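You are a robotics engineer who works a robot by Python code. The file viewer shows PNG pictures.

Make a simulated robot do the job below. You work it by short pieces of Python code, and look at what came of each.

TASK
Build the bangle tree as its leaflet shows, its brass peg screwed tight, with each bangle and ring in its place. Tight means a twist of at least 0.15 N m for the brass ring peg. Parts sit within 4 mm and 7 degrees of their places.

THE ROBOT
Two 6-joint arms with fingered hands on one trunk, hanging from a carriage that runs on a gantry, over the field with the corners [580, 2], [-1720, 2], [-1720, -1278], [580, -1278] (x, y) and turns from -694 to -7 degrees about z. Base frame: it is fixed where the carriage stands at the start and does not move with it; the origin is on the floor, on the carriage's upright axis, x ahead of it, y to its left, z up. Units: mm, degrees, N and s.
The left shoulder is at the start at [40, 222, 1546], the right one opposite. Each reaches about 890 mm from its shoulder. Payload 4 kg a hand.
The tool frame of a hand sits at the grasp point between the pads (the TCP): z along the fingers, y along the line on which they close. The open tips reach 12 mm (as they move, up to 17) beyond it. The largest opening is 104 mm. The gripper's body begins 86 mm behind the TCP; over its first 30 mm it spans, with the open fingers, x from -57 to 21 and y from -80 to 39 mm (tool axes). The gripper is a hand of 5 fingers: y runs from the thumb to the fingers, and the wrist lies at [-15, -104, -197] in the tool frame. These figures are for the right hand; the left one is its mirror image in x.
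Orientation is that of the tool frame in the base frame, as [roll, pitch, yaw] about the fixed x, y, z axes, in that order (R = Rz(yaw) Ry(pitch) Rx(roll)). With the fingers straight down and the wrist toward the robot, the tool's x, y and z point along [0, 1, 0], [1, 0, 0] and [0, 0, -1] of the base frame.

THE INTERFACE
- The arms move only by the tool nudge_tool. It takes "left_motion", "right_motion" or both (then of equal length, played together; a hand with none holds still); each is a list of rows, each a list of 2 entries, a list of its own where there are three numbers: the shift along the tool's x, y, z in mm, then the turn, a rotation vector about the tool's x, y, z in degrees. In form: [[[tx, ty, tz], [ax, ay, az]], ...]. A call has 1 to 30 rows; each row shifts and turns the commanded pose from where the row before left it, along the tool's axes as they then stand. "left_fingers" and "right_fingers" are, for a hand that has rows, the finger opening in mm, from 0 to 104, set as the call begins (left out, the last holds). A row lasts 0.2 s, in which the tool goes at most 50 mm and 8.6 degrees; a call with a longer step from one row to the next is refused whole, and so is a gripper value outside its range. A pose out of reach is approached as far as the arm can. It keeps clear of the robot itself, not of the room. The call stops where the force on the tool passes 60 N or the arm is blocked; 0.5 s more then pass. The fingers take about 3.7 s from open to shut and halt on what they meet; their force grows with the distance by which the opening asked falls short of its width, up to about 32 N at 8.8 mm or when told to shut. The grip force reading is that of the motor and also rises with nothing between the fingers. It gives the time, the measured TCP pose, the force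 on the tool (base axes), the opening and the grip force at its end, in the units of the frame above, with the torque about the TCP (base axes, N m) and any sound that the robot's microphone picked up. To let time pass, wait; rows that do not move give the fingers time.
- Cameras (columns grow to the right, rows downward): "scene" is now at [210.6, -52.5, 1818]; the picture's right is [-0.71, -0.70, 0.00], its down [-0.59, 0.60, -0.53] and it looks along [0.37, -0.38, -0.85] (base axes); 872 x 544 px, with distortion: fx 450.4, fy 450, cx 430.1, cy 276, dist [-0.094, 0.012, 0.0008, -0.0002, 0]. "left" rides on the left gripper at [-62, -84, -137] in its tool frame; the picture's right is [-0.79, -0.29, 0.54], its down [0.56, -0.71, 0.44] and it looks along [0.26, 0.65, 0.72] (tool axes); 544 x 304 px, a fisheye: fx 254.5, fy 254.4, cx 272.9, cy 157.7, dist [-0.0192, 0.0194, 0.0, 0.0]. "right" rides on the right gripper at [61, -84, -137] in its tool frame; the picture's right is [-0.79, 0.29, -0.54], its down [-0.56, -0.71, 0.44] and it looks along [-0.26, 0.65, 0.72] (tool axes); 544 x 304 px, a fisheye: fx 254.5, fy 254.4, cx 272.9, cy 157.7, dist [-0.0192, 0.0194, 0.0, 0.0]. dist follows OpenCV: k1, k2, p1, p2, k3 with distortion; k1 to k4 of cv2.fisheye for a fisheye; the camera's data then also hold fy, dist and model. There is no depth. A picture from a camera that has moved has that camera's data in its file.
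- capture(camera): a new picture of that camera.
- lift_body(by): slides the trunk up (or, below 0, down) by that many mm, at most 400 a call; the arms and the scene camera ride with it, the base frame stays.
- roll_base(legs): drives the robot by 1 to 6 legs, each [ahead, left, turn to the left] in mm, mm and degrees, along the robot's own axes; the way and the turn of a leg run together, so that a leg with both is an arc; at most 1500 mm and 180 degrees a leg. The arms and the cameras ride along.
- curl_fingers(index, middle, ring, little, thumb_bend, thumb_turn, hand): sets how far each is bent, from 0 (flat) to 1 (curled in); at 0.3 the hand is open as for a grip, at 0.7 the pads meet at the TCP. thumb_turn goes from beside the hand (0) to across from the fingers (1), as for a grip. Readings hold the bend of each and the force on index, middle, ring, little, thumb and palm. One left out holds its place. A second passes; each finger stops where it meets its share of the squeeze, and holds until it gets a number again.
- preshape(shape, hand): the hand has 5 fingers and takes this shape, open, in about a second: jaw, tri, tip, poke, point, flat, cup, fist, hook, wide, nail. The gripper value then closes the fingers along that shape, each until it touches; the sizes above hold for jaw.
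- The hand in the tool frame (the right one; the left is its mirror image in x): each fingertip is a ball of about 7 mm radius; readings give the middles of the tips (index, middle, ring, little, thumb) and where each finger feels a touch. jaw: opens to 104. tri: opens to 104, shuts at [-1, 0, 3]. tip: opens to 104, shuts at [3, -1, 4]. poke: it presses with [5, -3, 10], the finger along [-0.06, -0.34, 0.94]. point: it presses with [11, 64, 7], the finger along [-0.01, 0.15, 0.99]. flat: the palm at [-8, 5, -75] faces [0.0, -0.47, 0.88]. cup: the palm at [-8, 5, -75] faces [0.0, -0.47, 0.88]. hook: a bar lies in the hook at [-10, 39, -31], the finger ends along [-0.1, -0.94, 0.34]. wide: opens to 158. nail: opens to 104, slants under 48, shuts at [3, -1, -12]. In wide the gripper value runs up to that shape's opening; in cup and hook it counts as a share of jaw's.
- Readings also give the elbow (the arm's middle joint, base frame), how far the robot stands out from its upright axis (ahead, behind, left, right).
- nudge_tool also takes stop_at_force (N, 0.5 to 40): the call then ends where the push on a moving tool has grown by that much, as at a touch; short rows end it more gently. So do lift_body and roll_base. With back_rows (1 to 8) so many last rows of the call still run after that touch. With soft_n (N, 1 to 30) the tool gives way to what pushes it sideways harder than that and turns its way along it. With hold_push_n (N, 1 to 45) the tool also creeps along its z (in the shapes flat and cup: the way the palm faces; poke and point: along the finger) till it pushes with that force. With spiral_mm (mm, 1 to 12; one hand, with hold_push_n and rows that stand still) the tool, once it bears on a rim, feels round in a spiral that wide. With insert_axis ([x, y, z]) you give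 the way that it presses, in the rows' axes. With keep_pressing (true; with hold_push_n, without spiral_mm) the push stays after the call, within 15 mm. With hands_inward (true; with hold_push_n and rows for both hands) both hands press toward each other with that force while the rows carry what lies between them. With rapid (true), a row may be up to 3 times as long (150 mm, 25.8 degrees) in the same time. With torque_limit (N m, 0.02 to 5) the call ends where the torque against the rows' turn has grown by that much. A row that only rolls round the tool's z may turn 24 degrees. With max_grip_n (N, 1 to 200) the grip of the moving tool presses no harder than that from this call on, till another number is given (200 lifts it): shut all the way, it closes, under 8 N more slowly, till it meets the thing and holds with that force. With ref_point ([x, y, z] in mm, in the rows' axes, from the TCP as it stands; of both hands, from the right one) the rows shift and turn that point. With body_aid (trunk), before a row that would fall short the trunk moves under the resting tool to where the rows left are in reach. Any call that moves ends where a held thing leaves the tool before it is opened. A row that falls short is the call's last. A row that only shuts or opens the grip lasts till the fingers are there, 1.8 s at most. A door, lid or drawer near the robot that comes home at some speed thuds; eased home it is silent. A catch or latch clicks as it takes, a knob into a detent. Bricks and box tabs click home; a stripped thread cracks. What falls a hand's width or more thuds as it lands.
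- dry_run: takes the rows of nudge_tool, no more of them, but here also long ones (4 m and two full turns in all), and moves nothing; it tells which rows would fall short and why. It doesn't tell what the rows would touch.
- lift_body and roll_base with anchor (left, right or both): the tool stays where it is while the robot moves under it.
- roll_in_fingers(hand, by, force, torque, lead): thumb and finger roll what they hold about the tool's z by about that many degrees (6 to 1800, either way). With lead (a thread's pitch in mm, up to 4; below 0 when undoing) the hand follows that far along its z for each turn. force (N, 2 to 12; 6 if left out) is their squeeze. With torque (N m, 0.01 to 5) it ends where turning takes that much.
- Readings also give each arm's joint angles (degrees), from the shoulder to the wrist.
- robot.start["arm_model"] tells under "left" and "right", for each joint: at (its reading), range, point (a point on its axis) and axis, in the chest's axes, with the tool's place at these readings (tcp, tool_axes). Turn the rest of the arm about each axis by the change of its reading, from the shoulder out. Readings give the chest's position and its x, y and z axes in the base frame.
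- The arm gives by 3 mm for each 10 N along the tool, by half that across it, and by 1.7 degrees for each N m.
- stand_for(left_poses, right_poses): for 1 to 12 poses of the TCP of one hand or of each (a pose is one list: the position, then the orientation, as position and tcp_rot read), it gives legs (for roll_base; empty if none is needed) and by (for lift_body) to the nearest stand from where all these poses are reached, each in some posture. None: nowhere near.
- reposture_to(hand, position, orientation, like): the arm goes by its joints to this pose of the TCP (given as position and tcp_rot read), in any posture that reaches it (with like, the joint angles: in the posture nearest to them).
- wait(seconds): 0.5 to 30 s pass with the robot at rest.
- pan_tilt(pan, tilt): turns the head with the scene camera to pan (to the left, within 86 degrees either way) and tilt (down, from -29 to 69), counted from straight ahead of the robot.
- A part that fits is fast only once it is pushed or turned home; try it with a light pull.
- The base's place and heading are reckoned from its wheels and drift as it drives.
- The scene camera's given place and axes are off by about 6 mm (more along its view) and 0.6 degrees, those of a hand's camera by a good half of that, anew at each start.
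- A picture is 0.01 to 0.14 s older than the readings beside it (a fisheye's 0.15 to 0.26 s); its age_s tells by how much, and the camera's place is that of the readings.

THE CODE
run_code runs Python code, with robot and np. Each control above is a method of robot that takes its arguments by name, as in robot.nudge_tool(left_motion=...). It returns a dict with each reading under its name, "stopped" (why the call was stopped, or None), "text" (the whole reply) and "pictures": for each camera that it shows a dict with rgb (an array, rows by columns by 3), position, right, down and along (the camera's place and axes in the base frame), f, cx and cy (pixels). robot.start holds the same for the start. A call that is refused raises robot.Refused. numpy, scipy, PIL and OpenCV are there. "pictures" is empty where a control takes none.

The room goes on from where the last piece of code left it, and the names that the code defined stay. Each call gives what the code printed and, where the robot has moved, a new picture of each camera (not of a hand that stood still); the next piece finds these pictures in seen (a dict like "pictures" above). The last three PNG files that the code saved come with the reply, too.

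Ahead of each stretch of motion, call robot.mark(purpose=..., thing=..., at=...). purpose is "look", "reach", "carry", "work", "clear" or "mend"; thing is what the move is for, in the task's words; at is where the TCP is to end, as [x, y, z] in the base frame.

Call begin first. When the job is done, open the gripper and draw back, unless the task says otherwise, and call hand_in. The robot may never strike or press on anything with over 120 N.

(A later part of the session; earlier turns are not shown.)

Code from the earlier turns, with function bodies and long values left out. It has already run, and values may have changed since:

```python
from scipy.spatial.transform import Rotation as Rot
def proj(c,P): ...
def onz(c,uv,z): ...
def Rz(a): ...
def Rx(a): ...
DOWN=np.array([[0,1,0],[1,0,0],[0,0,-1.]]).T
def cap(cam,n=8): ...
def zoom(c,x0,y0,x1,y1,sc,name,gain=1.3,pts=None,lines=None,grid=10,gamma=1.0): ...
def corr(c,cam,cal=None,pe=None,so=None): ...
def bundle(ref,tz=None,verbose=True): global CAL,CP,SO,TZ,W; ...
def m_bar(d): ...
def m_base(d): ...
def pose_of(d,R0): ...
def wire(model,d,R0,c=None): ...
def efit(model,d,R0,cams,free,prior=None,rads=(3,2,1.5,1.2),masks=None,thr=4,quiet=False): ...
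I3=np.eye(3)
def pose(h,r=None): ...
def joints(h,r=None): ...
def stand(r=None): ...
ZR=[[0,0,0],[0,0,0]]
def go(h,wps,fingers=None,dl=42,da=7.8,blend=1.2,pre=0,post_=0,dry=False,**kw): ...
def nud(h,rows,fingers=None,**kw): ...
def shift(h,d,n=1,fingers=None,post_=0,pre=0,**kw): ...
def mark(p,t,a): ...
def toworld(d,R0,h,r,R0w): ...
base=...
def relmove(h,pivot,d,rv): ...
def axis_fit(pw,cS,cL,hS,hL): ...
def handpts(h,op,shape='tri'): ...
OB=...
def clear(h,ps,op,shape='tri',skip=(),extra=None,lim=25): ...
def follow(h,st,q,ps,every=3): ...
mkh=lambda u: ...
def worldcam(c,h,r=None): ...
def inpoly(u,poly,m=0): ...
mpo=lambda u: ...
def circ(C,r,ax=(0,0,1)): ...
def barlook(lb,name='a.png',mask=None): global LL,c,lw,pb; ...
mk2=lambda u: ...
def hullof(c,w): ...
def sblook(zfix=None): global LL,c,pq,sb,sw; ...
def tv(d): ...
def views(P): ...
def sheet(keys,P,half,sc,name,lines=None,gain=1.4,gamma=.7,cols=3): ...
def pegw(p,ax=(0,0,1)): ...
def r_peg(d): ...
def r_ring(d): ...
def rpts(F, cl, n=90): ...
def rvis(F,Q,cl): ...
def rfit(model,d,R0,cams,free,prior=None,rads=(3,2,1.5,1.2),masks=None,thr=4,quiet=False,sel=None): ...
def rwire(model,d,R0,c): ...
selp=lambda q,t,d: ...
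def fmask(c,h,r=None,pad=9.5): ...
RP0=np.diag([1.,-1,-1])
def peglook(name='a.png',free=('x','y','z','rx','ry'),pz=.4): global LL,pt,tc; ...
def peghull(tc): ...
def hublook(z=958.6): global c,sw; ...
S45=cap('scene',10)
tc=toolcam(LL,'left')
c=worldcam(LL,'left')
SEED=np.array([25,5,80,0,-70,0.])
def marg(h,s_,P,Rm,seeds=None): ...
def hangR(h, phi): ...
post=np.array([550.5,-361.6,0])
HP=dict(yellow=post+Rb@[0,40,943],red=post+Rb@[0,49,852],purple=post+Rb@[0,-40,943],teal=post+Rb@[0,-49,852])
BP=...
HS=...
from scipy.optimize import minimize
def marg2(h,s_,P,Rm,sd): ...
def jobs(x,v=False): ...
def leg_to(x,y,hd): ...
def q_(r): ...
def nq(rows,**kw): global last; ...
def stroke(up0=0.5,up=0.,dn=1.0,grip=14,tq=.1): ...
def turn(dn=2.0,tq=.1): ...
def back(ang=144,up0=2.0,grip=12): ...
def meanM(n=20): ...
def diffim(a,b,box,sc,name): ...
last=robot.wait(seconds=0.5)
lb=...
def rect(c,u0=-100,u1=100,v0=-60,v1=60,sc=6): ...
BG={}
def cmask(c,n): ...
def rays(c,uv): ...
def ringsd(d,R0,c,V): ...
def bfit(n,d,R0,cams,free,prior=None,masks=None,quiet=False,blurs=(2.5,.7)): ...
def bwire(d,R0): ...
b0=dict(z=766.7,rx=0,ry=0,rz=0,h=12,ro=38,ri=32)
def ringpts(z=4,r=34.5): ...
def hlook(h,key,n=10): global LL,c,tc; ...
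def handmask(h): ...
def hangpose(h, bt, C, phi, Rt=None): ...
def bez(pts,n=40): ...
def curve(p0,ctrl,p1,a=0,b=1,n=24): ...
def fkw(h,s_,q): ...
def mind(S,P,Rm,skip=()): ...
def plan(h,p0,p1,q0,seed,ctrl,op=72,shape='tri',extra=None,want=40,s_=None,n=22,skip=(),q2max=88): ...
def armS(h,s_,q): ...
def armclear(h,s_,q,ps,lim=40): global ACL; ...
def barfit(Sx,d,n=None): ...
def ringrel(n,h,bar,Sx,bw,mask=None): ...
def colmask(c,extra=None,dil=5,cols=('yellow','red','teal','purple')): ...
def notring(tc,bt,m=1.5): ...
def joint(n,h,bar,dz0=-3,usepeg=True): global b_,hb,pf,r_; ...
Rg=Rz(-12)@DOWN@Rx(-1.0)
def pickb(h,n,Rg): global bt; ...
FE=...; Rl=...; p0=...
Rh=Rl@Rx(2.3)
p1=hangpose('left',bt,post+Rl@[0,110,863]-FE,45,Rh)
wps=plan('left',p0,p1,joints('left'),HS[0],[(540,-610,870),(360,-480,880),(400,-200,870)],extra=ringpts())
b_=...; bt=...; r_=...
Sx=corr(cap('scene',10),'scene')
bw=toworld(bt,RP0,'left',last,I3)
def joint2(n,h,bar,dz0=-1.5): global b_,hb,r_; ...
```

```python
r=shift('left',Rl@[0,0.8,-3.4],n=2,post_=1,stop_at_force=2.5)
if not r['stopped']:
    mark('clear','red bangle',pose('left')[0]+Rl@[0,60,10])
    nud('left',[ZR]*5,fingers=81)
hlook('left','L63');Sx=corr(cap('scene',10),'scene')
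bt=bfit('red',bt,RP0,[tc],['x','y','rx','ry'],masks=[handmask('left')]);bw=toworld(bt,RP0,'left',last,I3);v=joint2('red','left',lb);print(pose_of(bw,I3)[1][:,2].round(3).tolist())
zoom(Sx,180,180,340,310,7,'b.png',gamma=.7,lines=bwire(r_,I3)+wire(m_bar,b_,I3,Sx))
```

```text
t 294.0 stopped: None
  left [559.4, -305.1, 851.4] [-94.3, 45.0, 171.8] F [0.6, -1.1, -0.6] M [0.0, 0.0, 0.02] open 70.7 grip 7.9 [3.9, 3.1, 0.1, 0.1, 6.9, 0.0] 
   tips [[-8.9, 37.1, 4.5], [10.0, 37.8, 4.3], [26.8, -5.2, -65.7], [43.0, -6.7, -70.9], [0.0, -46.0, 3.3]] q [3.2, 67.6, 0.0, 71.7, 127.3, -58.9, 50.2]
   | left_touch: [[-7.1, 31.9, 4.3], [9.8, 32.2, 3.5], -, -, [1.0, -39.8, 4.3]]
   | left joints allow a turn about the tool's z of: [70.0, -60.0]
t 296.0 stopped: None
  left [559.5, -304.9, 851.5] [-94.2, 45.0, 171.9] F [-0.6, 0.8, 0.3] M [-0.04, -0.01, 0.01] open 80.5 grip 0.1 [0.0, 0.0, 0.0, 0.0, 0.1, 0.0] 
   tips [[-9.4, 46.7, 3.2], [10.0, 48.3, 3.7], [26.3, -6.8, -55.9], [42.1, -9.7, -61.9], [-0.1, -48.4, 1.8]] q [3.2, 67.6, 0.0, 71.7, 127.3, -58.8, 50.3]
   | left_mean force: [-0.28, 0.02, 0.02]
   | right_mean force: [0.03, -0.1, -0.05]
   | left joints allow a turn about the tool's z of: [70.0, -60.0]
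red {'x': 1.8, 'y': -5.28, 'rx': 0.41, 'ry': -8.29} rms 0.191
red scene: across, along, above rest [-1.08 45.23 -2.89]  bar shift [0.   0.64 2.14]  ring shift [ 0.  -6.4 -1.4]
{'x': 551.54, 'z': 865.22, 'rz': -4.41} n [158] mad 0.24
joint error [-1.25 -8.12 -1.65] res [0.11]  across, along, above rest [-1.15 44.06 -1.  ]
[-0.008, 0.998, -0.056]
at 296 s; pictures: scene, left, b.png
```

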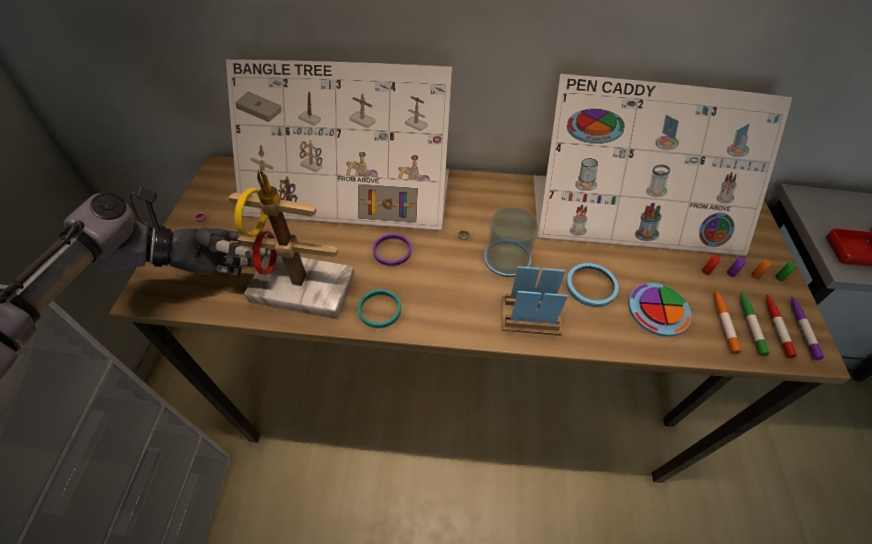

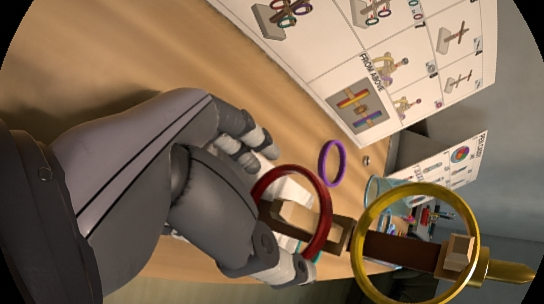

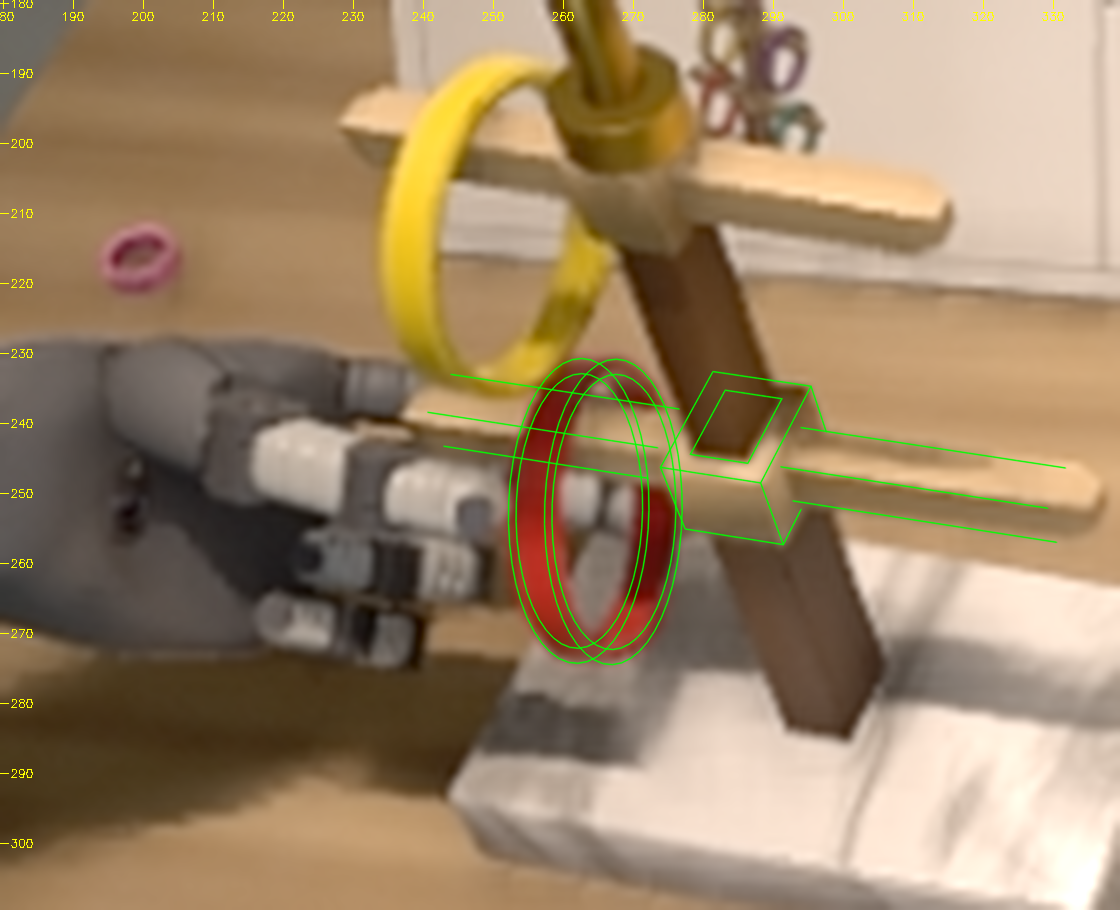

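```python
Sa=Sx;hlook('left','L64');Sx=corr(cap('scene',16),'scene');diffim(Sa,Sx,(220,180,310,290),7,'d.png')
def shifted(c,d): c=dict(c);c['position']=c['position']+np.array(d,float);return c
cm=colmask(Sx,dil=3)
bs=efit(m_base,base,I3,[Sx],['y','z'],rads=(2.5,1.5,1.2,1),masks=[lambda u:cm(u)&((u[:,0]>280)|(u[:,1]>285))])
b1=barfit(Sx,sw);b2=barfit(Sx,lb);print(pose_of(bs,I3)[0]-pose_of(base,I3)[0],pose_of(b1,I3)[0]-pose_of(sw,I3)[0],pose_of(b2,I3)[0]-pose_of(lb,I3)[0])
cm2=colmask(c,handmask('left'),dil=3)
hb=efit(m_bar,dict(lb,z=865.3),I3,[c],['x','z','rz'],rads=(3,2,1.5,1.2),masks=[cm2],prior=dict(rz=1))
ch=shifted(c,pose_of(lb,I3)[0]-pose_of(hb,I3)[0]);cs=shifted(Sx,(0,-.5,-.5))
def hang_fit(n,bar,cams,masks,s0):
    pb,Rbb=pose_of(bar,I3);R0=Rbb@Rx(-90);C=pb+Rbb@[0,s0,bar['z1']-31.1]
    d=bfit(n,dict(b0,x=C[0],y=C[1],z=C[2]),R0,cams,['x','y','z','rx','rz'],masks=masks,prior=dict(x=1.,z=1.),quiet=True,blurs=(2.5,1.2,.7))
    P,Rm=pose_of(d,R0);v=Rbb.T@(P-pb)-[0,0,bar['z1']-31.1];a=Rbb.T@Rm[:,2]
    print(n,'across %.1f along %.1f dz %.1f yaw %.1f lean %.1f'%(*v,-np.degrees(a[0]),np.degrees(a[2])));return d,R0
dr,Rr=hang_fit('red',lb,[ch,cs],[handmask('left'),None],46)
dy,Ry_=hang_fit('yellow',sw,[ch,cs],[lambda u:u[:,0]<465,lambda u:(u[:,0]<257)|(u[:,1]>210)],41)
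zoom(ch,220,130,500,304,4,'a.png',gamma=.7,lines=wire(m_bar,lb,I3,ch)+bwire(dr,Rr)+bwire(dy,Ry_))
zoom(cs,180,180,340,310,7,'b.png',gamma=.7,lines=bwire(dr,Rr)+bwire(dy,Ry_)+wire(m_bar,lb,I3,cs))
```

```text
{'y': -359.95, 'z': 788.95} n [138] mad 0.26
[0.   0.83 0.91] [0.   0.33 0.08] [0.   0.64 2.14]
{'x': 551.53, 'z': 865.02, 'rz': -4.42} n [124] mad 0.23
red across -0.7 along 45.8 dz -1.1 yaw 8.6 lean -1.4
yellow across -0.0 along 41.5 dz -0.7 yaw -1.3 lean -0.2
at 296 s; pictures: d.png, a.png, b.png
```

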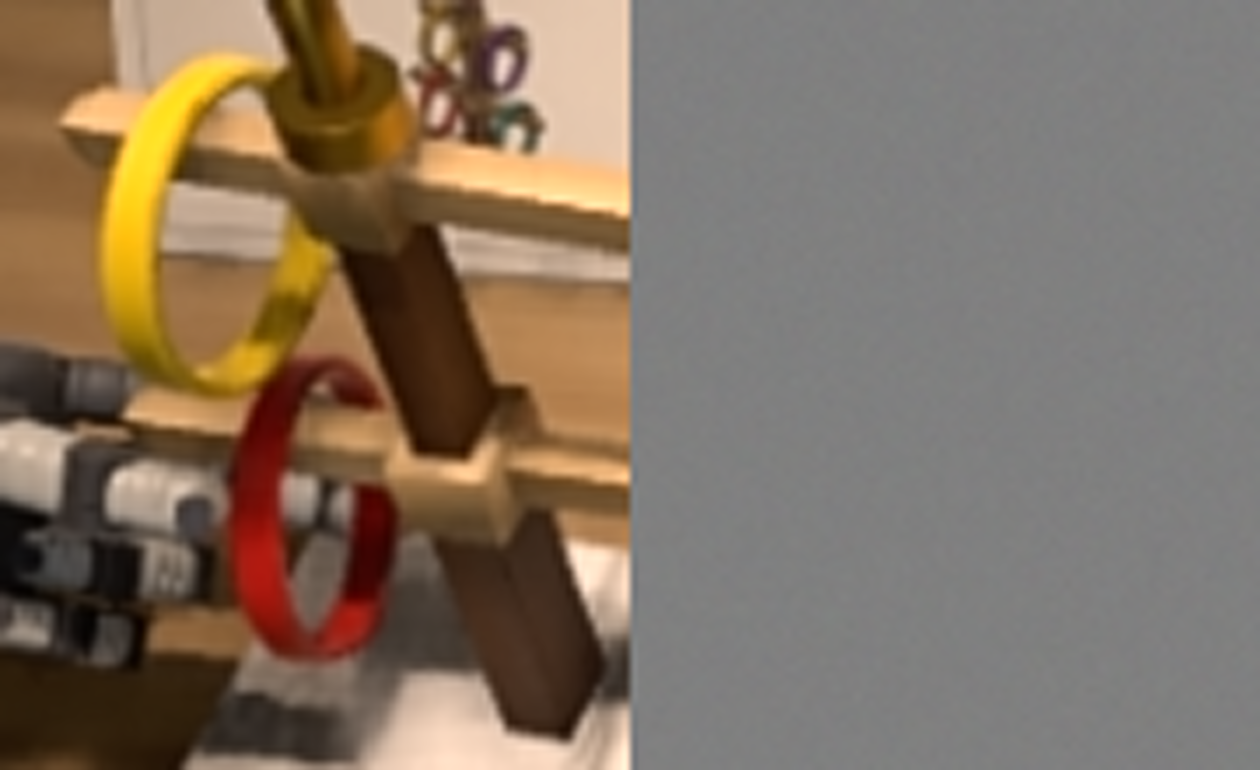

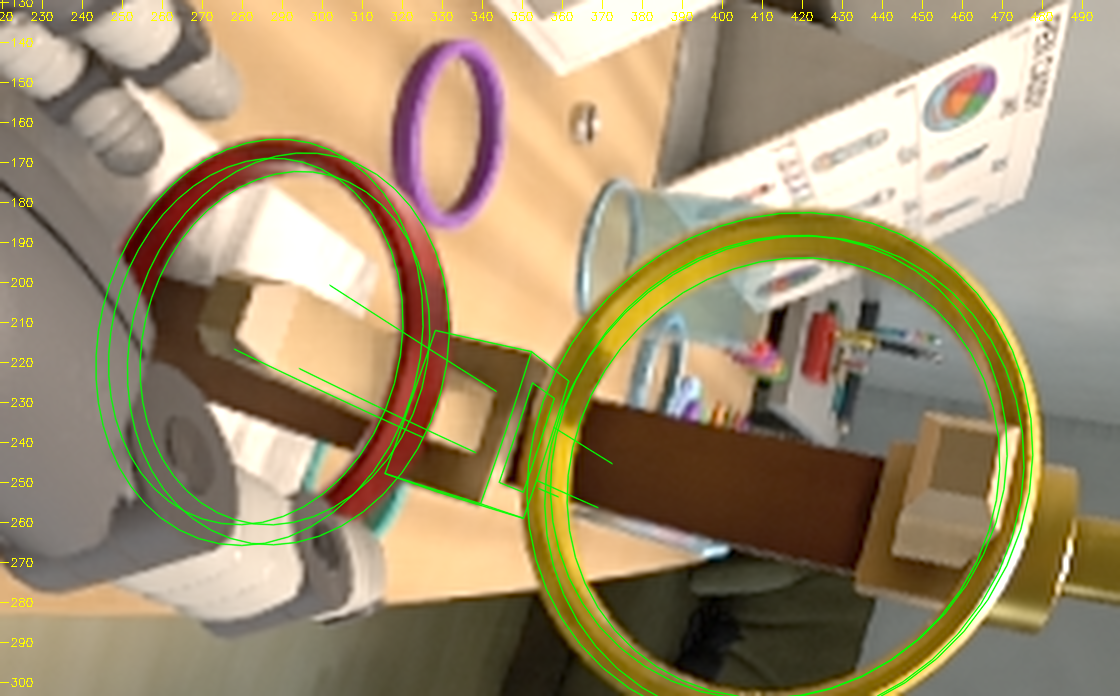

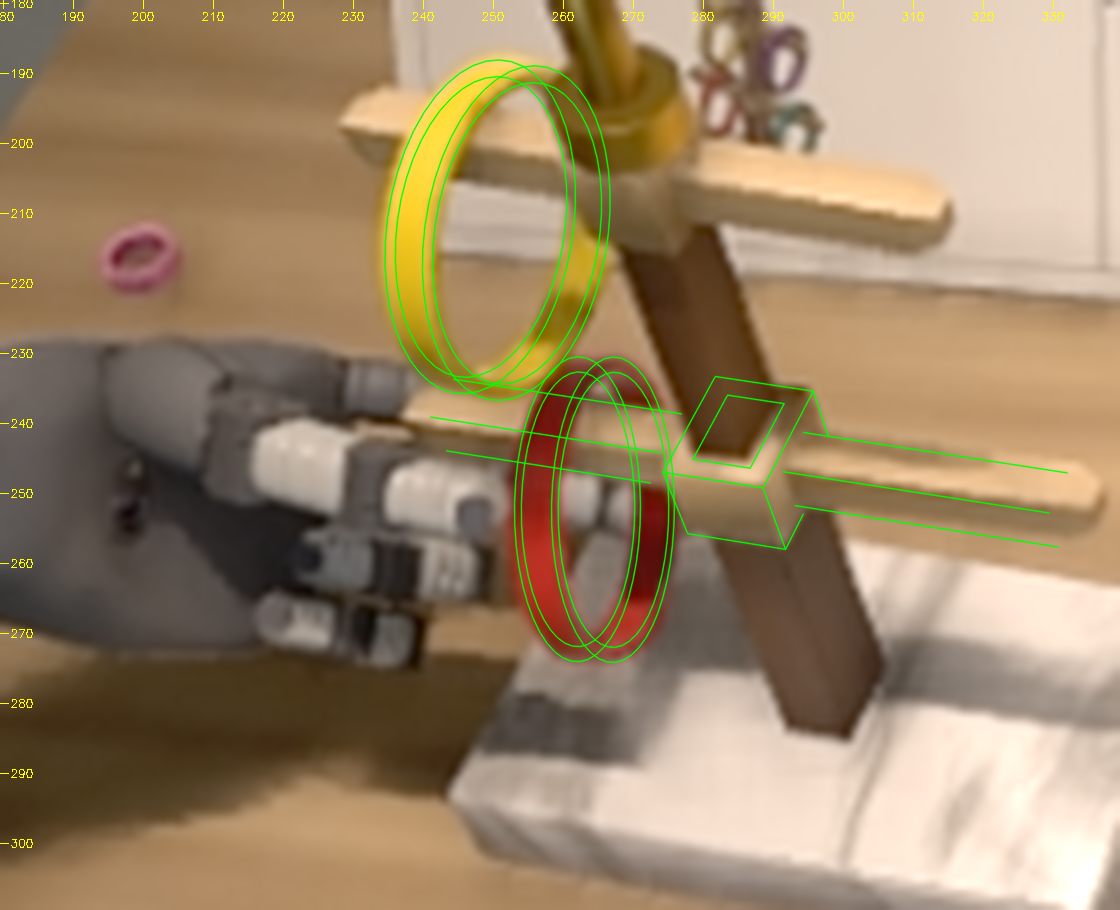

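```python
P0,R0_=pose('left');a=R0_.T@pose_of(dr,Rr)[1][:,2];print(a)
bt=dict(b0,x=1,y=-2,z=7.9,rx=np.degrees(a[1]),ry=-np.degrees(a[0]));print(pose_of(bt,RP0)[1][:,2])
bt=bfit('red',bt,RP0,[tc],['x','y'],masks=[handmask('left')]);p,rr=pose_of(bt,RP0)
A=rr@RP0.T;Rn=R0_@A@Rx(-1.0);Pn=P0+R0_@p-Rn@[0.6,-0.6,3.3];print(Pn-P0,np.degrees(Rot.from_matrix(Rn@R0_.T).as_rotvec()))
mark('mend','red bangle',Pn)
go('left',[(Pn,Rn)],dl=5,da=4,post_=1,stop_at_force=3)
nud('left',[ZR]*6,fingers=0,max_grip_n=3)
hlook('left','L65');Sx=corr(cap('scene',12),'scene')
def both(n,h,bar,s0,smask=None,dz=-2,cso=(0,-.5,-.5)):
    global hb,ch,cs
    hb=efit(m_bar,dict(bar,z=bar['z']+dz),I3,[c],['x','z','rz'],rads=(4,3,2,1.5,1.2),masks=[colmask(c,handmask(h),dil=3)],prior=dict(rz=1))
    ch=shifted(c,pose_of(bar,I3)[0]-pose_of(hb,I3)[0]);cs=shifted(Sx,cso)
    d,R0=hang_fit(n,bar,[ch,cs],[handmask(h),smask],s0);x0=220 if h=='left' else 150
    zoom(ch,x0,130,x0+180,304,5,'a.png',gamma=.7,lines=wire(m_bar,dict(bar,rz=hb['rz']),I3,ch)+bwire(d,R0))
    u=proj(cs,pose_of(d,R0)[0][None])[0].astype(int);zoom(cs,u[0]-70,u[1]-60,u[0]+70,u[1]+50,7,'b.png',gamma=.7,lines=bwire(d,R0)+wire(m_bar,bar,I3,cs));return d,R0
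dr,Rr=both('red','left',lb,46)
```

```text
[ 0.15 -0.04 -0.99]
[ 0.15 -0.04 -0.99]
red {'x': 2.59, 'y': -3.33} rms 0.189
[-4.24 -4.16  0.07] [-3.7  -0.04  8.68]
t 297.2 stopped: None
  left [554.0, -308.8, 852.3] [-89.5, 45.1, -175.9] F [-0.6, 0.6, -0.2] M [0.01, 0.01, 0.0] open 80.4 grip 0.0 [0.0, 0.1, 0.0, 0.0, 0.1, 0.1] 
   tips [[-10.4, 48.1, 3.9], [10.0, 48.3, 3.7], [26.3, -6.8, -55.9], [42.1, -9.7, -61.9], [-0.1, -48.4, 1.8]] q [-10.6, 74.9, 0.0, 79.6, 144.1, -41.1, 47.3]
   | left joints allow a turn about the tool's z of: [20.0, -70.0]
t 299.2 stopped: None
  left [554.0, -308.8, 852.7] [-89.6, 45.1, -176.1] F [-0.2, 0.8, 1.0] M [0.01, -0.03, 0.0] open 70.4 grip 3.3 [1.0, 1.6, 0.0, 0.1, 3.0, 0.0] 
   tips [[-9.0, 43.5, 3.3], [10.0, 43.3, 4.3], [27.3, -5.8, -60.1], [42.9, -10.0, -66.0], [0.3, -41.3, 3.4]] q [-10.5, 74.9, 0.0, 79.6, 144.0, -41.2, 47.4]
   | left_mean force: [0.0, -0.18, 0.25]
   | left_touch: [[-7.1, 36.7, 4.7], [8.5, 36.8, 4.1], -, -, [0.3, -35.3, 3.2]]
   | right_mean force: [-0.01, -0.06, -0.04]
   | left joints allow a turn about the tool's z of: [20.0, -70.0]
{'x': 550.7, 'z': 866.4, 'rz': -4.46} n [141] mad 0.21
red across -0.3 along 45.7 dz -1.9 yaw 9.4 lean -1.2
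at 299 s; pictures: scene, left, a.png, b.png
```

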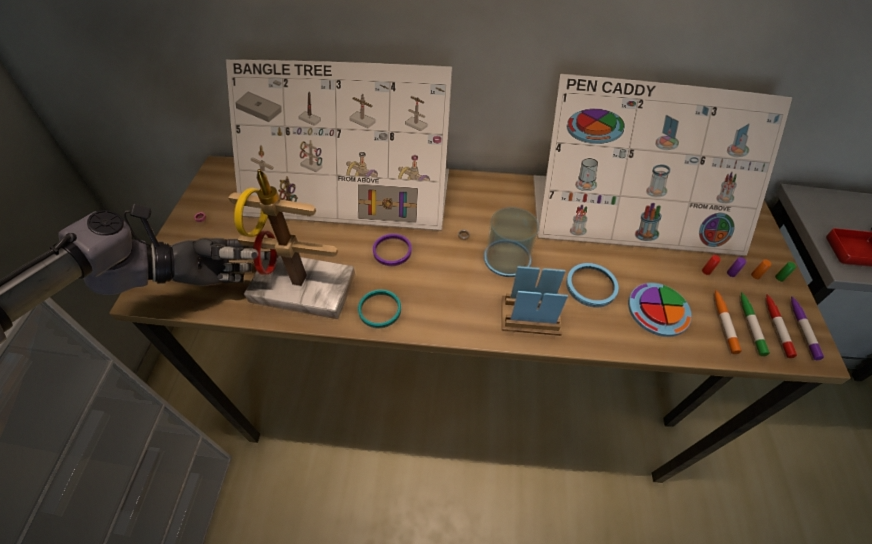

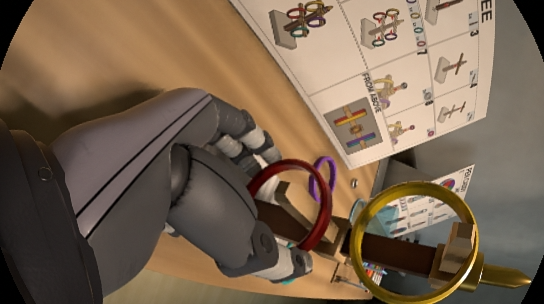

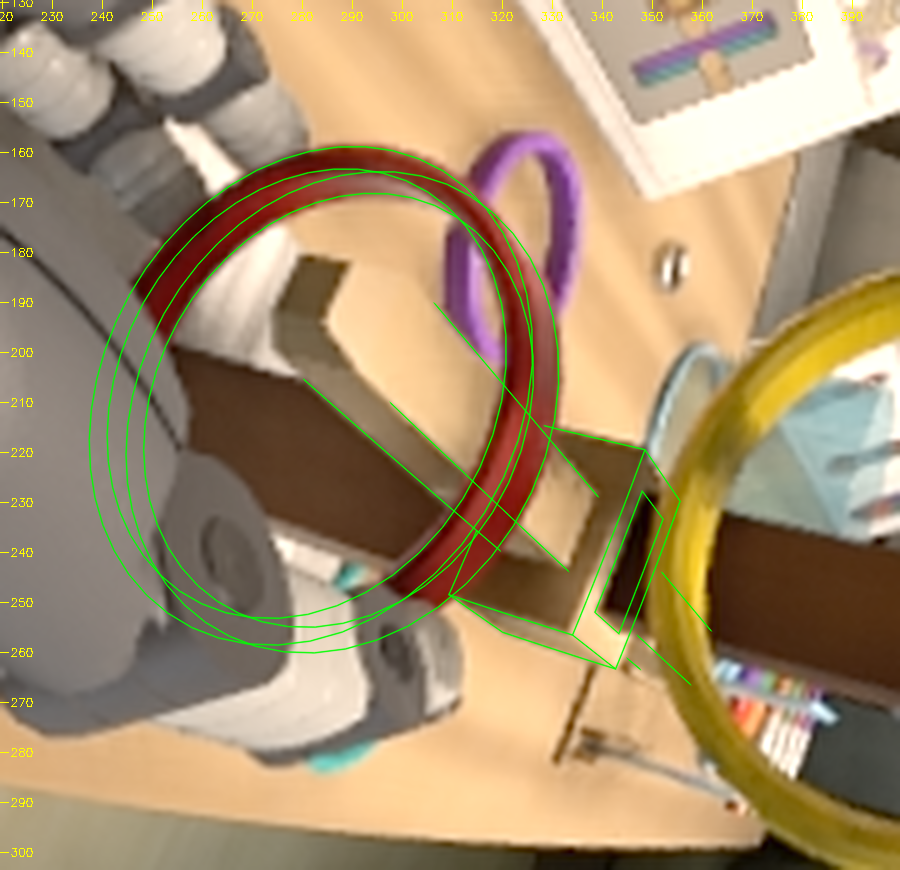

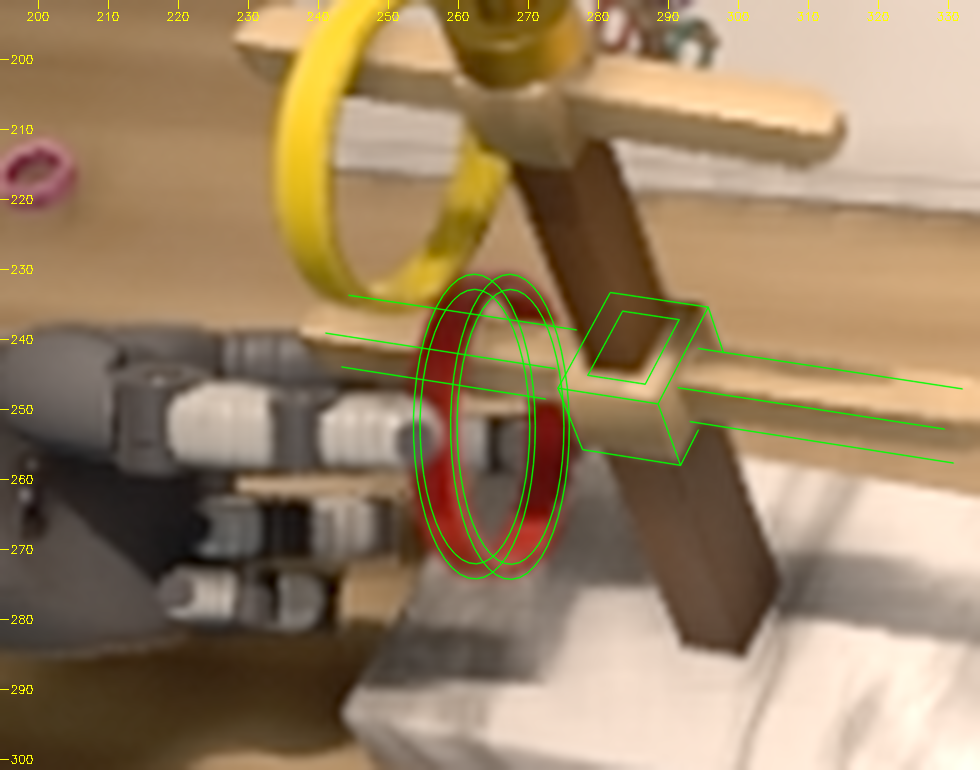

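```python
P0,R0_=pose('left');C=P0+R0_@[0.5,0.8,4]
w1=relmove('left',C,Rl@[0,0.3,2],(0,0,-1));w2=relmove('left',C,Rl@[-0.5,3.3,2],(1.2,0,-8.7));w3=relmove('left',C,Rl@[-0.5,3.3,0],(1.2,0,-8.7))
mark('mend','red bangle',w3[0])
go('left',[w1,w2,w3],dl=2.2,da=4,blend=.6,post_=2)
hlook('left','L66');Sx=corr(cap('scene',12),'scene');dr,Rr=both('red','left',lb,49)
```

```text
t 300.7 stopped: None
  left [555.4, -307.6, 850.4] [-91.2, 45.4, 174.1] F [-0.4, 0.7, 1.1] M [-0.01, 0.02, 0.02] open 70.4 grip 2.5 [1.1, 1.8, 0.1, 0.1, 2.9, 0.0] 
   tips [[-9.0, 43.5, 3.3], [10.0, 43.3, 4.3], [27.3, -5.8, -60.1], [42.9, -10.0, -66.0], [0.3, -41.3, 3.4]] q [2.1, 67.7, 0.0, 71.2, 131.0, -58.5, 48.1]
   | left_mean force: [-0.33, 0.07, -0.01]
   | left_touch: [[-6.8, 36.6, 3.6], [9.3, 37.9, 4.8], -, -, [0.0, -35.2, 3.3]]
   | right_mean force: [0.13, 0.24, 0.08]
   | left joints allow a turn about the tool's z of: [70.0, -60.0]
{'x': 551.5, 'z': 864.3, 'rz': -4.79} n [156] mad 0.20
red across -1.0 along 48.0 dz -1.5 yaw 1.0 lean -1.2
at 301 s; pictures: scene, left, a.png, b.png
```

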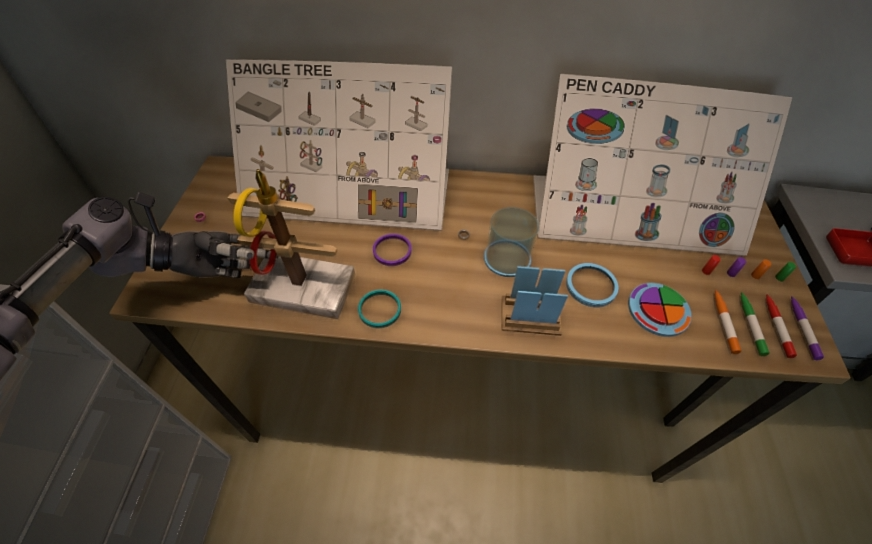

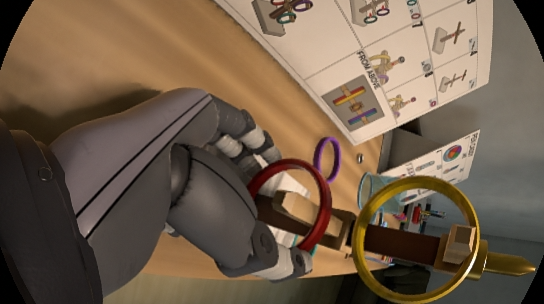

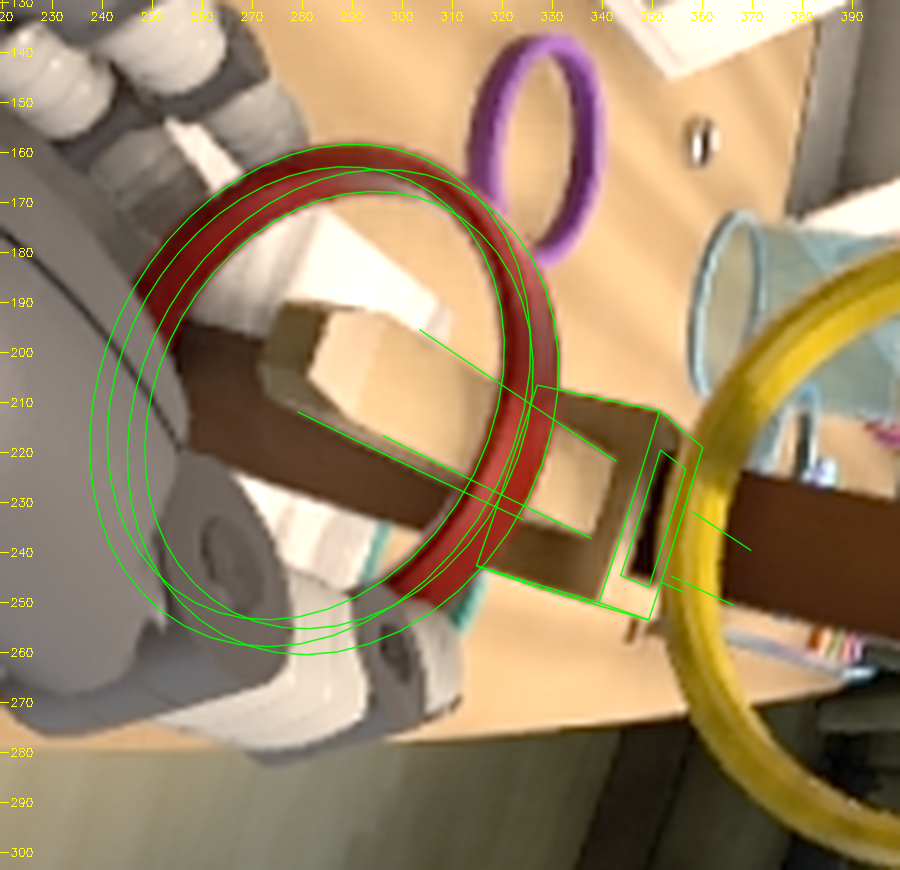

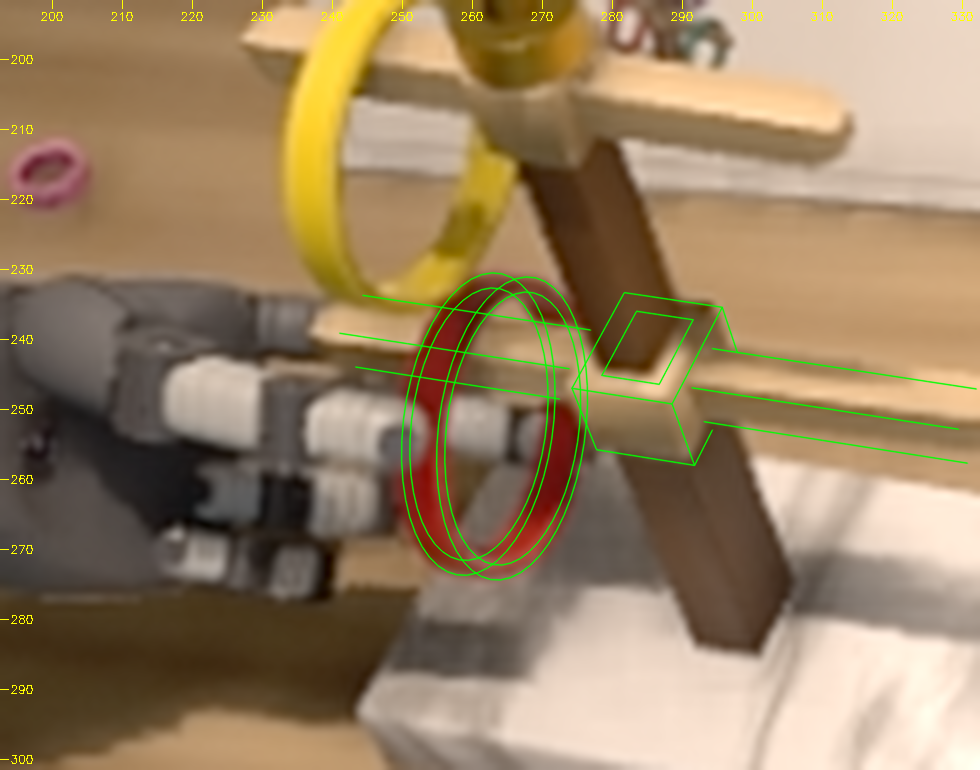

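```python
mark('clear','red bangle',pose('left')[0]+Rl@[0,60,10])
nud('left',[ZR]*5,fingers=83)
hlook('left','L67');Sx=corr(cap('scene',12),'scene');dr,Rr=both('red','left',lb,49)
b1=barfit(Sx,sw);b2=barfit(Sx,lb);print(pose_of(b1,I3)[0]-pose_of(sw,I3)[0],pose_of(b2,I3)[0]-pose_of(lb,I3)[0])
```

```text
t 302.7 stopped: None
  left [555.3, -307.5, 850.4] [-91.2, 45.5, 174.3] F [-0.6, 0.4, -0.1] M [-0.03, -0.05, -0.01] open 83.9 grip 0.1 [0.0, 0.0, 0.1, 0.0, 0.0, 0.0] 
   tips [[-10.4, 48.3, 3.7], [9.4, 47.6, 3.9], [26.4, -6.8, -55.0], [41.7, -9.9, -62.4], [0.9, -48.7, 3.8]] q [2.1, 67.7, 0.0, 71.2, 131.0, -58.5, 48.1]
   | left_mean force: [0.06, 0.02, -0.03]
   | right_mean force: [0.14, 0.09, -0.05]
   | left joints allow a turn about the tool's z of: [70.0, -60.0]
{'x': 551.47, 'z': 864.14, 'rz': -4.66} n [144] mad 0.21
red across -1.0 along 47.6 dz -1.5 yaw 1.6 lean -2.0
[ 0.   -0.42  0.12] [0.   1.75 2.51]
at 303 s; pictures: scene, left, a.png, b.png
```

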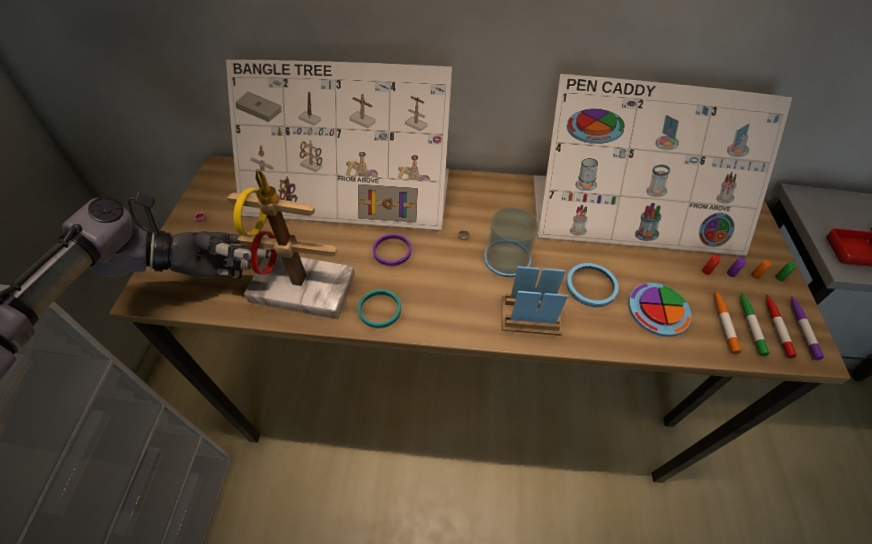

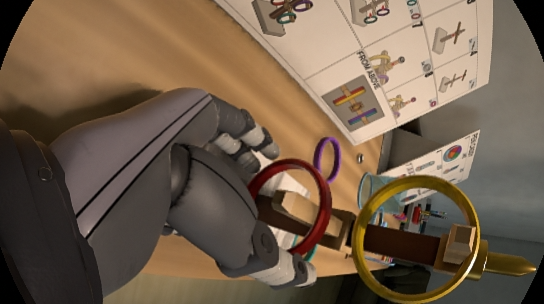

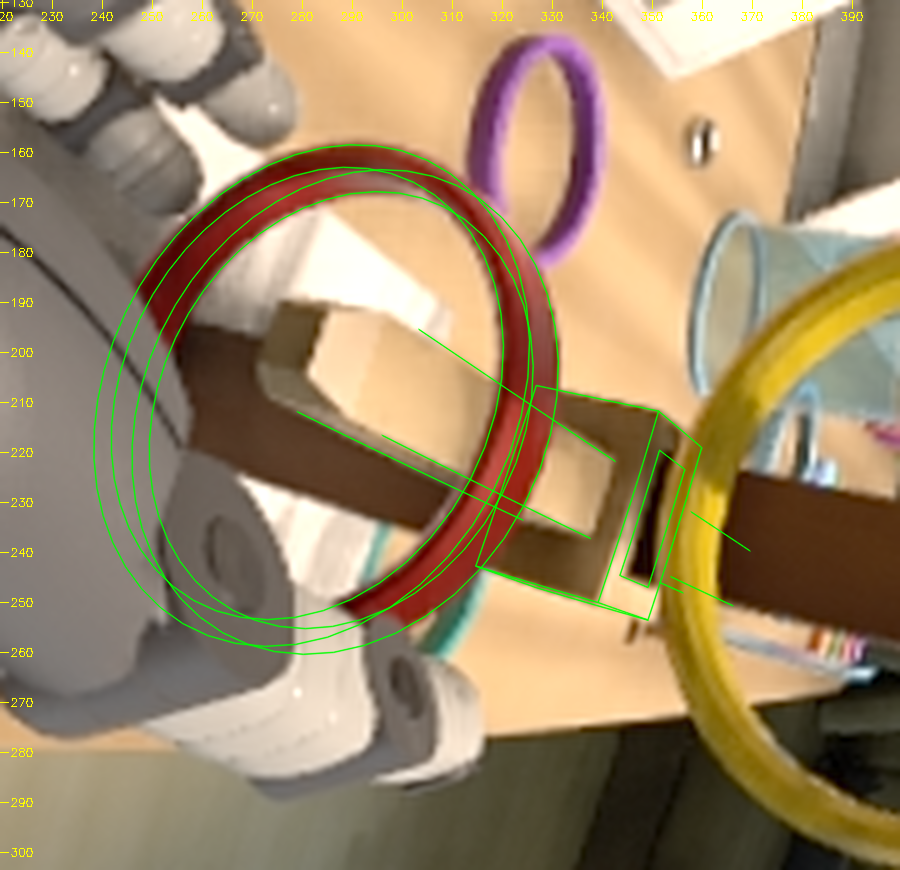

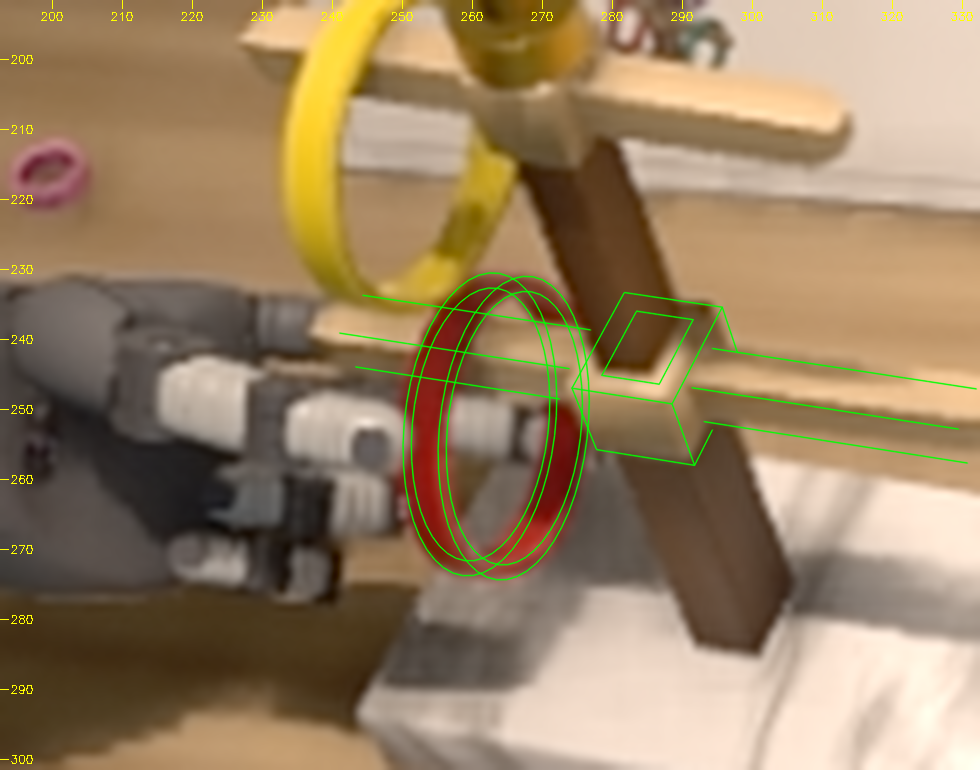

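```python
OB['red']=(post+Rl@[0,48,852],Rl,np.array([37,6,37.]))
print(joints('right'),robot.start['arm_model']['right']['range'])
def search(fj,x0,steps,nf=300):
    x0=np.array(x0,float);o=minimize(fj,x0,method='Nelder-Mead',options=dict(maxfev=nf,initial_simplex=np.vstack([x0,x0+np.diag(steps)])));print(o.x.round(0),round(-o.fun,1));fj(o.x,True);return o.x
def ev(h,s_,L,v):
    o=[]
    for P,Rm,sd in L:
        m,q=marg2(h,s_,np.array(P,float),Rm,sd);o.append(m)
        if v:print('  ',round(m),q.round())
    return -min(o)
def jR(x,v=False): return ev('right',(x[0],x[1],x[2],-7),[(BP['purple'],Rz(np.clip(x[3],35,70))@DOWN,SEED),(BP['teal'],Rz(np.clip(x[4],-15,15))@DOWN,SEED),(HP['purple']+[-5,-55,10],hangR('right',46),HS[0]),(HP['purple'],hangR('right',46),HS[0]),(HP['teal']+[-5,-60,8],hangR('right',45),HS[0])],v)
xR=search(jR,[-20,-220,1160,50,0],[50,50,50,10,10])
SV=np.array([708,-643,773.]);PK=np.array([707,-94,773.]);TP=np.array([551,-361.5,1000.])
def jL(x,v=False,w=(0,1)):
    L=[[(SV,Rz(np.clip(x[4],5,30))@DOWN,SEED),(PK,Rz(np.clip(x[5],-10,60))@DOWN,SEED)][i] for i in w]
    return ev('left',(x[0],x[1],x[2],min(x[3],-7)),L+[(TP,Rz(x[6])@DOWN,SEED),(TP+[0,0,60],Rz(x[6])@DOWN,SEED)],v)
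xL=search(jL,[0,-560,1330,-32,10,40,-30],[50,50,50,6,10,10,20],400)
```

```text
[-55.9  61.9 120.1  -5.4 -28.8  66.6] [[-66.0, 170.0], [-23.0, 147.0], [0.0, 0.0], [2.0, 144.0], [-164.0, 164.0], [-115.0, 115.0], [-172.0, 172.0]]
[ 184. -124. 1356.  -21.  -11.] 32.1
   32 [ 13.  16.  73.  45. -63. -54.]
   32 [-18.  11. 102.   6. -47.   8.]
   38 [-15.  49. 102. 110. -55.  50.]
   32 [-15.  39. 108.  96. -56.  57.]
   36 [ -6.  37.  80. 106. -65.  34.]
[ -61. -595. 1206.  -27.    8.   41.   14.] 9.4
   14 [ 45.  -2.  44. -26. -60.  43.]
   9 [ 33.  45.  36.  12. -51.  43.]
   10 [ -0.  75. 130.  42. -91.  76.]
   10 [  15.   69.  130.   46. -105.   69.]
at 303 s; pictures: none, as the robot has not moved
```

```python
def jR2(x,v=False): return max(jR(x,v),ev('right',(x[0],x[1],x[2],-7),[(SV,Rz(np.clip(x[5],15,40))@DOWN,SEED),(TP,Rz(x[6])@DOWN,SEED),(TP+[0,0,55],Rz(x[6])@DOWN,SEED)],v))
xR=search(jR2,[120,-150,1340,45,0,25,40],[40,40,40,10,10,10,15],400)
for x in ([120,-170,1340,40,0,25,40],[140,-200,1360,40,0,25,50]):print(x,jR2(np.array(x),True))
def jL2(x,v=False):return jL(np.r_[x[:3],-7,10,x[3:]],v,(1,))
xL=search(jL2,[120,-520,1340,20,-30],[40,40,40,10,15])
```

```text
[ 140. -156. 1350.   55.    4.   19.   27.] -21.4
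   21 [ 29.  12.  54.  47. -72. -76.]
   38 [-10.   9.  99.  16. -53. -12.]
   38 [ -7.  39. 102.  97. -61.  59.]
   34 [ -7.  28. 106.  85. -63.  63.]
   36 [ -1.  30.  81.  97. -66.  40.]
   -20 [ 64.  18.   2.  56. -37. -83.]
   -17 [   7.  -19.  128.    3. -105.  -35.]
   -21 [  14.  -21.  132.   -0. -115.  -34.]
   25 [ 25.   9.  62.  39. -66. -59.]
   30 [ -8.   5.  99.  10. -55.  -8.]
   37 [ -4.  35. 103.  92. -63.  63.]
   34 [ -4.  25. 106.  80. -66.  66.]
   37 [  1.  28.  82.  93. -66.  43.]
   -38 [ 49.  17.  20.  48. -50. -67.]
   -12 [  13.  -16.  124.   11. -110.  -41.]
   -48 [  20.  -18.  127.   10. -115.  -38.]
[120, -170, 1340, 40, 0, 25, 40] 47.604451236073444
   28 [ 20.   6.  66.  37. -64. -58.]
   20 [-11.   0.  99.   6. -51.  -9.]
   34 [ -8.  31. 106.  88. -62.  62.]
   31 [ -8.  20. 109.  76. -66.  65.]
   39 [ -3.  25.  85.  91. -64.  42.]
   -5 [ 45.  15.  22.  48. -48. -68.]
   -22 [  10.  -21.  123.   11. -112.  -51.]
   -69 [  16.  -23.  127.    9. -115.  -49.]
[140, -200, 1360, 40, 0, 25, 50] 69.41320392522107
[  79. -522. 1384.   13.  -29.] 9.5
   10 [ 29.  19.  36.  13. -30.   7.]
   11 [  3.  -4. 125.   9. -94. -19.]
   10 [  10.   -5.  130.    8. -105.  -17.]
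at 303 s; pictures: none, as the robot has not moved
```

```python
def jR(x,v=False): return ev('right',(x[0],x[1],x[2],-7),[(BP['purple'],Rz(45)@DOWN,SEED),(BP['teal'],Rz(20)@DOWN,SEED),(HP['purple']+[-5,-55,10],hangR('right',46),HS[0]),(HP['purple'],hangR('right',46),HS[0]),(HP['teal']+[-5,-60,8],hangR('right',45),HS[0])],v)
for x in ([40,-260,1220],[40,-220,1220],[0,-220,1220],[80,-200,1220],[40,-180,1220]):print(x,round(-jR(x,x[1]==-220 and x[0]==40)))
c0=CP['S8'];print(onz(Sx,(40,288),880),onz(Sx,(0,287),880),[onz(corr(S45,'scene'),u,900) for u in ((30,308),(0,297),(0,352))])
for q in ([-35,8,125,0,-50,0],[-45,10,130,0,-45,0],[-40,5,120,0,-45,0]):
    print(q)
    for s_ in (stand(),(36,-212,1220,-7),(-61,-595,1220,-27)):
        P,Rm=fkw('left',s_,np.array(q,float));print(P.round());armclear('left',s_,np.array(q,float),[(P,Rm)],80);clear('left',[(P,Rm)],84,lim=80)
print(fkw('right',(36,-212,1220,-7),joints('right')))
```

```text
[40, -260, 1220] 6
   25 [ 39.   3.  62.  32. -78. -54.]
   22 [  9.   1. 105.  17. -81. -25.]
   30 [ 13.  25. 110.  77. -76.  84.]
   28 [ 12.  13. 112.  66. -81.  85.]
   43 [ 10.  22.  97.  79. -72.  68.]
[40, -220, 1220] 22
[0, -220, 1220] 12
[80, -200, 1220] 21
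[40, -180, 1220] 22
[426.95  15.08 880.  ] [421.33  90.68 880.  ] [array([353.69,  89.13, 900.  ]), array([360.46, 158.26, 900.  ]), array([274.33, 103.44, 900.  ])]
[-35, 8, 125, 0, -50, 0]
[ 275. -418.  627.]
 arm {} end [-35.   8. 125.   0. -50.   0.] min [-35.   8. 125.   0. -50.   0.] max [-35.   8. 125.   0. -50.   0.] err 0.000
clearance 1 rows {}
[368.  59. 707.]
 arm {'shelf': (-42, 0)} end [-35.   8. 125.   0. -50.   0.] min [-35.   8. 125.   0. -50.   0.] max [-35.   8. 125.   0. -50.   0.] err 0.000
clearance 1 rows {'table': (60.5, 0, [-8.0, 52.0, -33.0]), 'shelf': (-74.7, 0, [27.0, -5.0, -58.0])}
[ 344. -454.  707.]
 arm {} end [-35.   8. 125.   0. -50.   0.] min [-35.   8. 125.   0. -50.   0.] max [-35.   8. 125.   0. -50.   0.] err 0.000
clearance 1 rows {'table': (56.8, 0, [10.0, 53.0, -7.0])}
[-45, 10, 130, 0, -45, 0]
[ 229. -397.  635.]
 arm {} end [-45.  10. 130.   0. -45.   0.] min [-45.  10. 130.   0. -45.   0.] max [-45.  10. 130.   0. -45.   0.] err 0.000
clearance 1 rows {}
[318.  64. 715.]
 arm {'shelf': (-28, 0)} end [-45.  10. 130.   0. -45.   0.] min [-45.  10. 130.   0. -45.   0.] max [-45.  10. 130.   0. -45.   0.] err 0.000
clearance 1 rows {'shelf': (-100.9, 0, [44.0, 12.0, -35.0])}
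[ 298. -432.  715.]
 arm {} end [-45.  10. 130.   0. -45.   0.] min [-45.  10. 130.   0. -45.   0.] max [-45.  10. 130.   0. -45.   0.] err 0.000
clearance 1 rows {}
[-40, 5, 120, 0, -45, 0]
[ 221. -405.  577.]
 arm {} end [-40.   5. 120.   0. -45.   0.] min [-40.   5. 120.   0. -45.   0.] max [-40.   5. 120.   0. -45.   0.] err 0.000
clearance 1 rows {}
[312.  53. 657.]
 arm {'shelf': (-48, 0)} end [-40.   5. 120.   0. -45.   0.] min [-40.   5. 120.   0. -45.   0.] max [-40.   5. 120.   0. -45.   0.] err 0.000
clearance 1 rows {'shelf': (-102.6, 0, [47.0, -30.0, -115.0])}
[ 289. -440.  657.]
 arm {} end [-40.   5. 120.   0. -45.   0.] min [-40.   5. 120.   0. -45.   0.] max [-40.   5. 120.   0. -45.   0.] err 0.000
clearance 1 rows {}
(array([ 264.11, -665.9 ,  741.65]), array([[ 0.12,  0.99,  0.  ],
       [ 0.99, -0.12,  0.  ],
       [ 0.  ,  0.  , -1.  ]]))
at 303 s; pictures: none, as the robot has not moved
```

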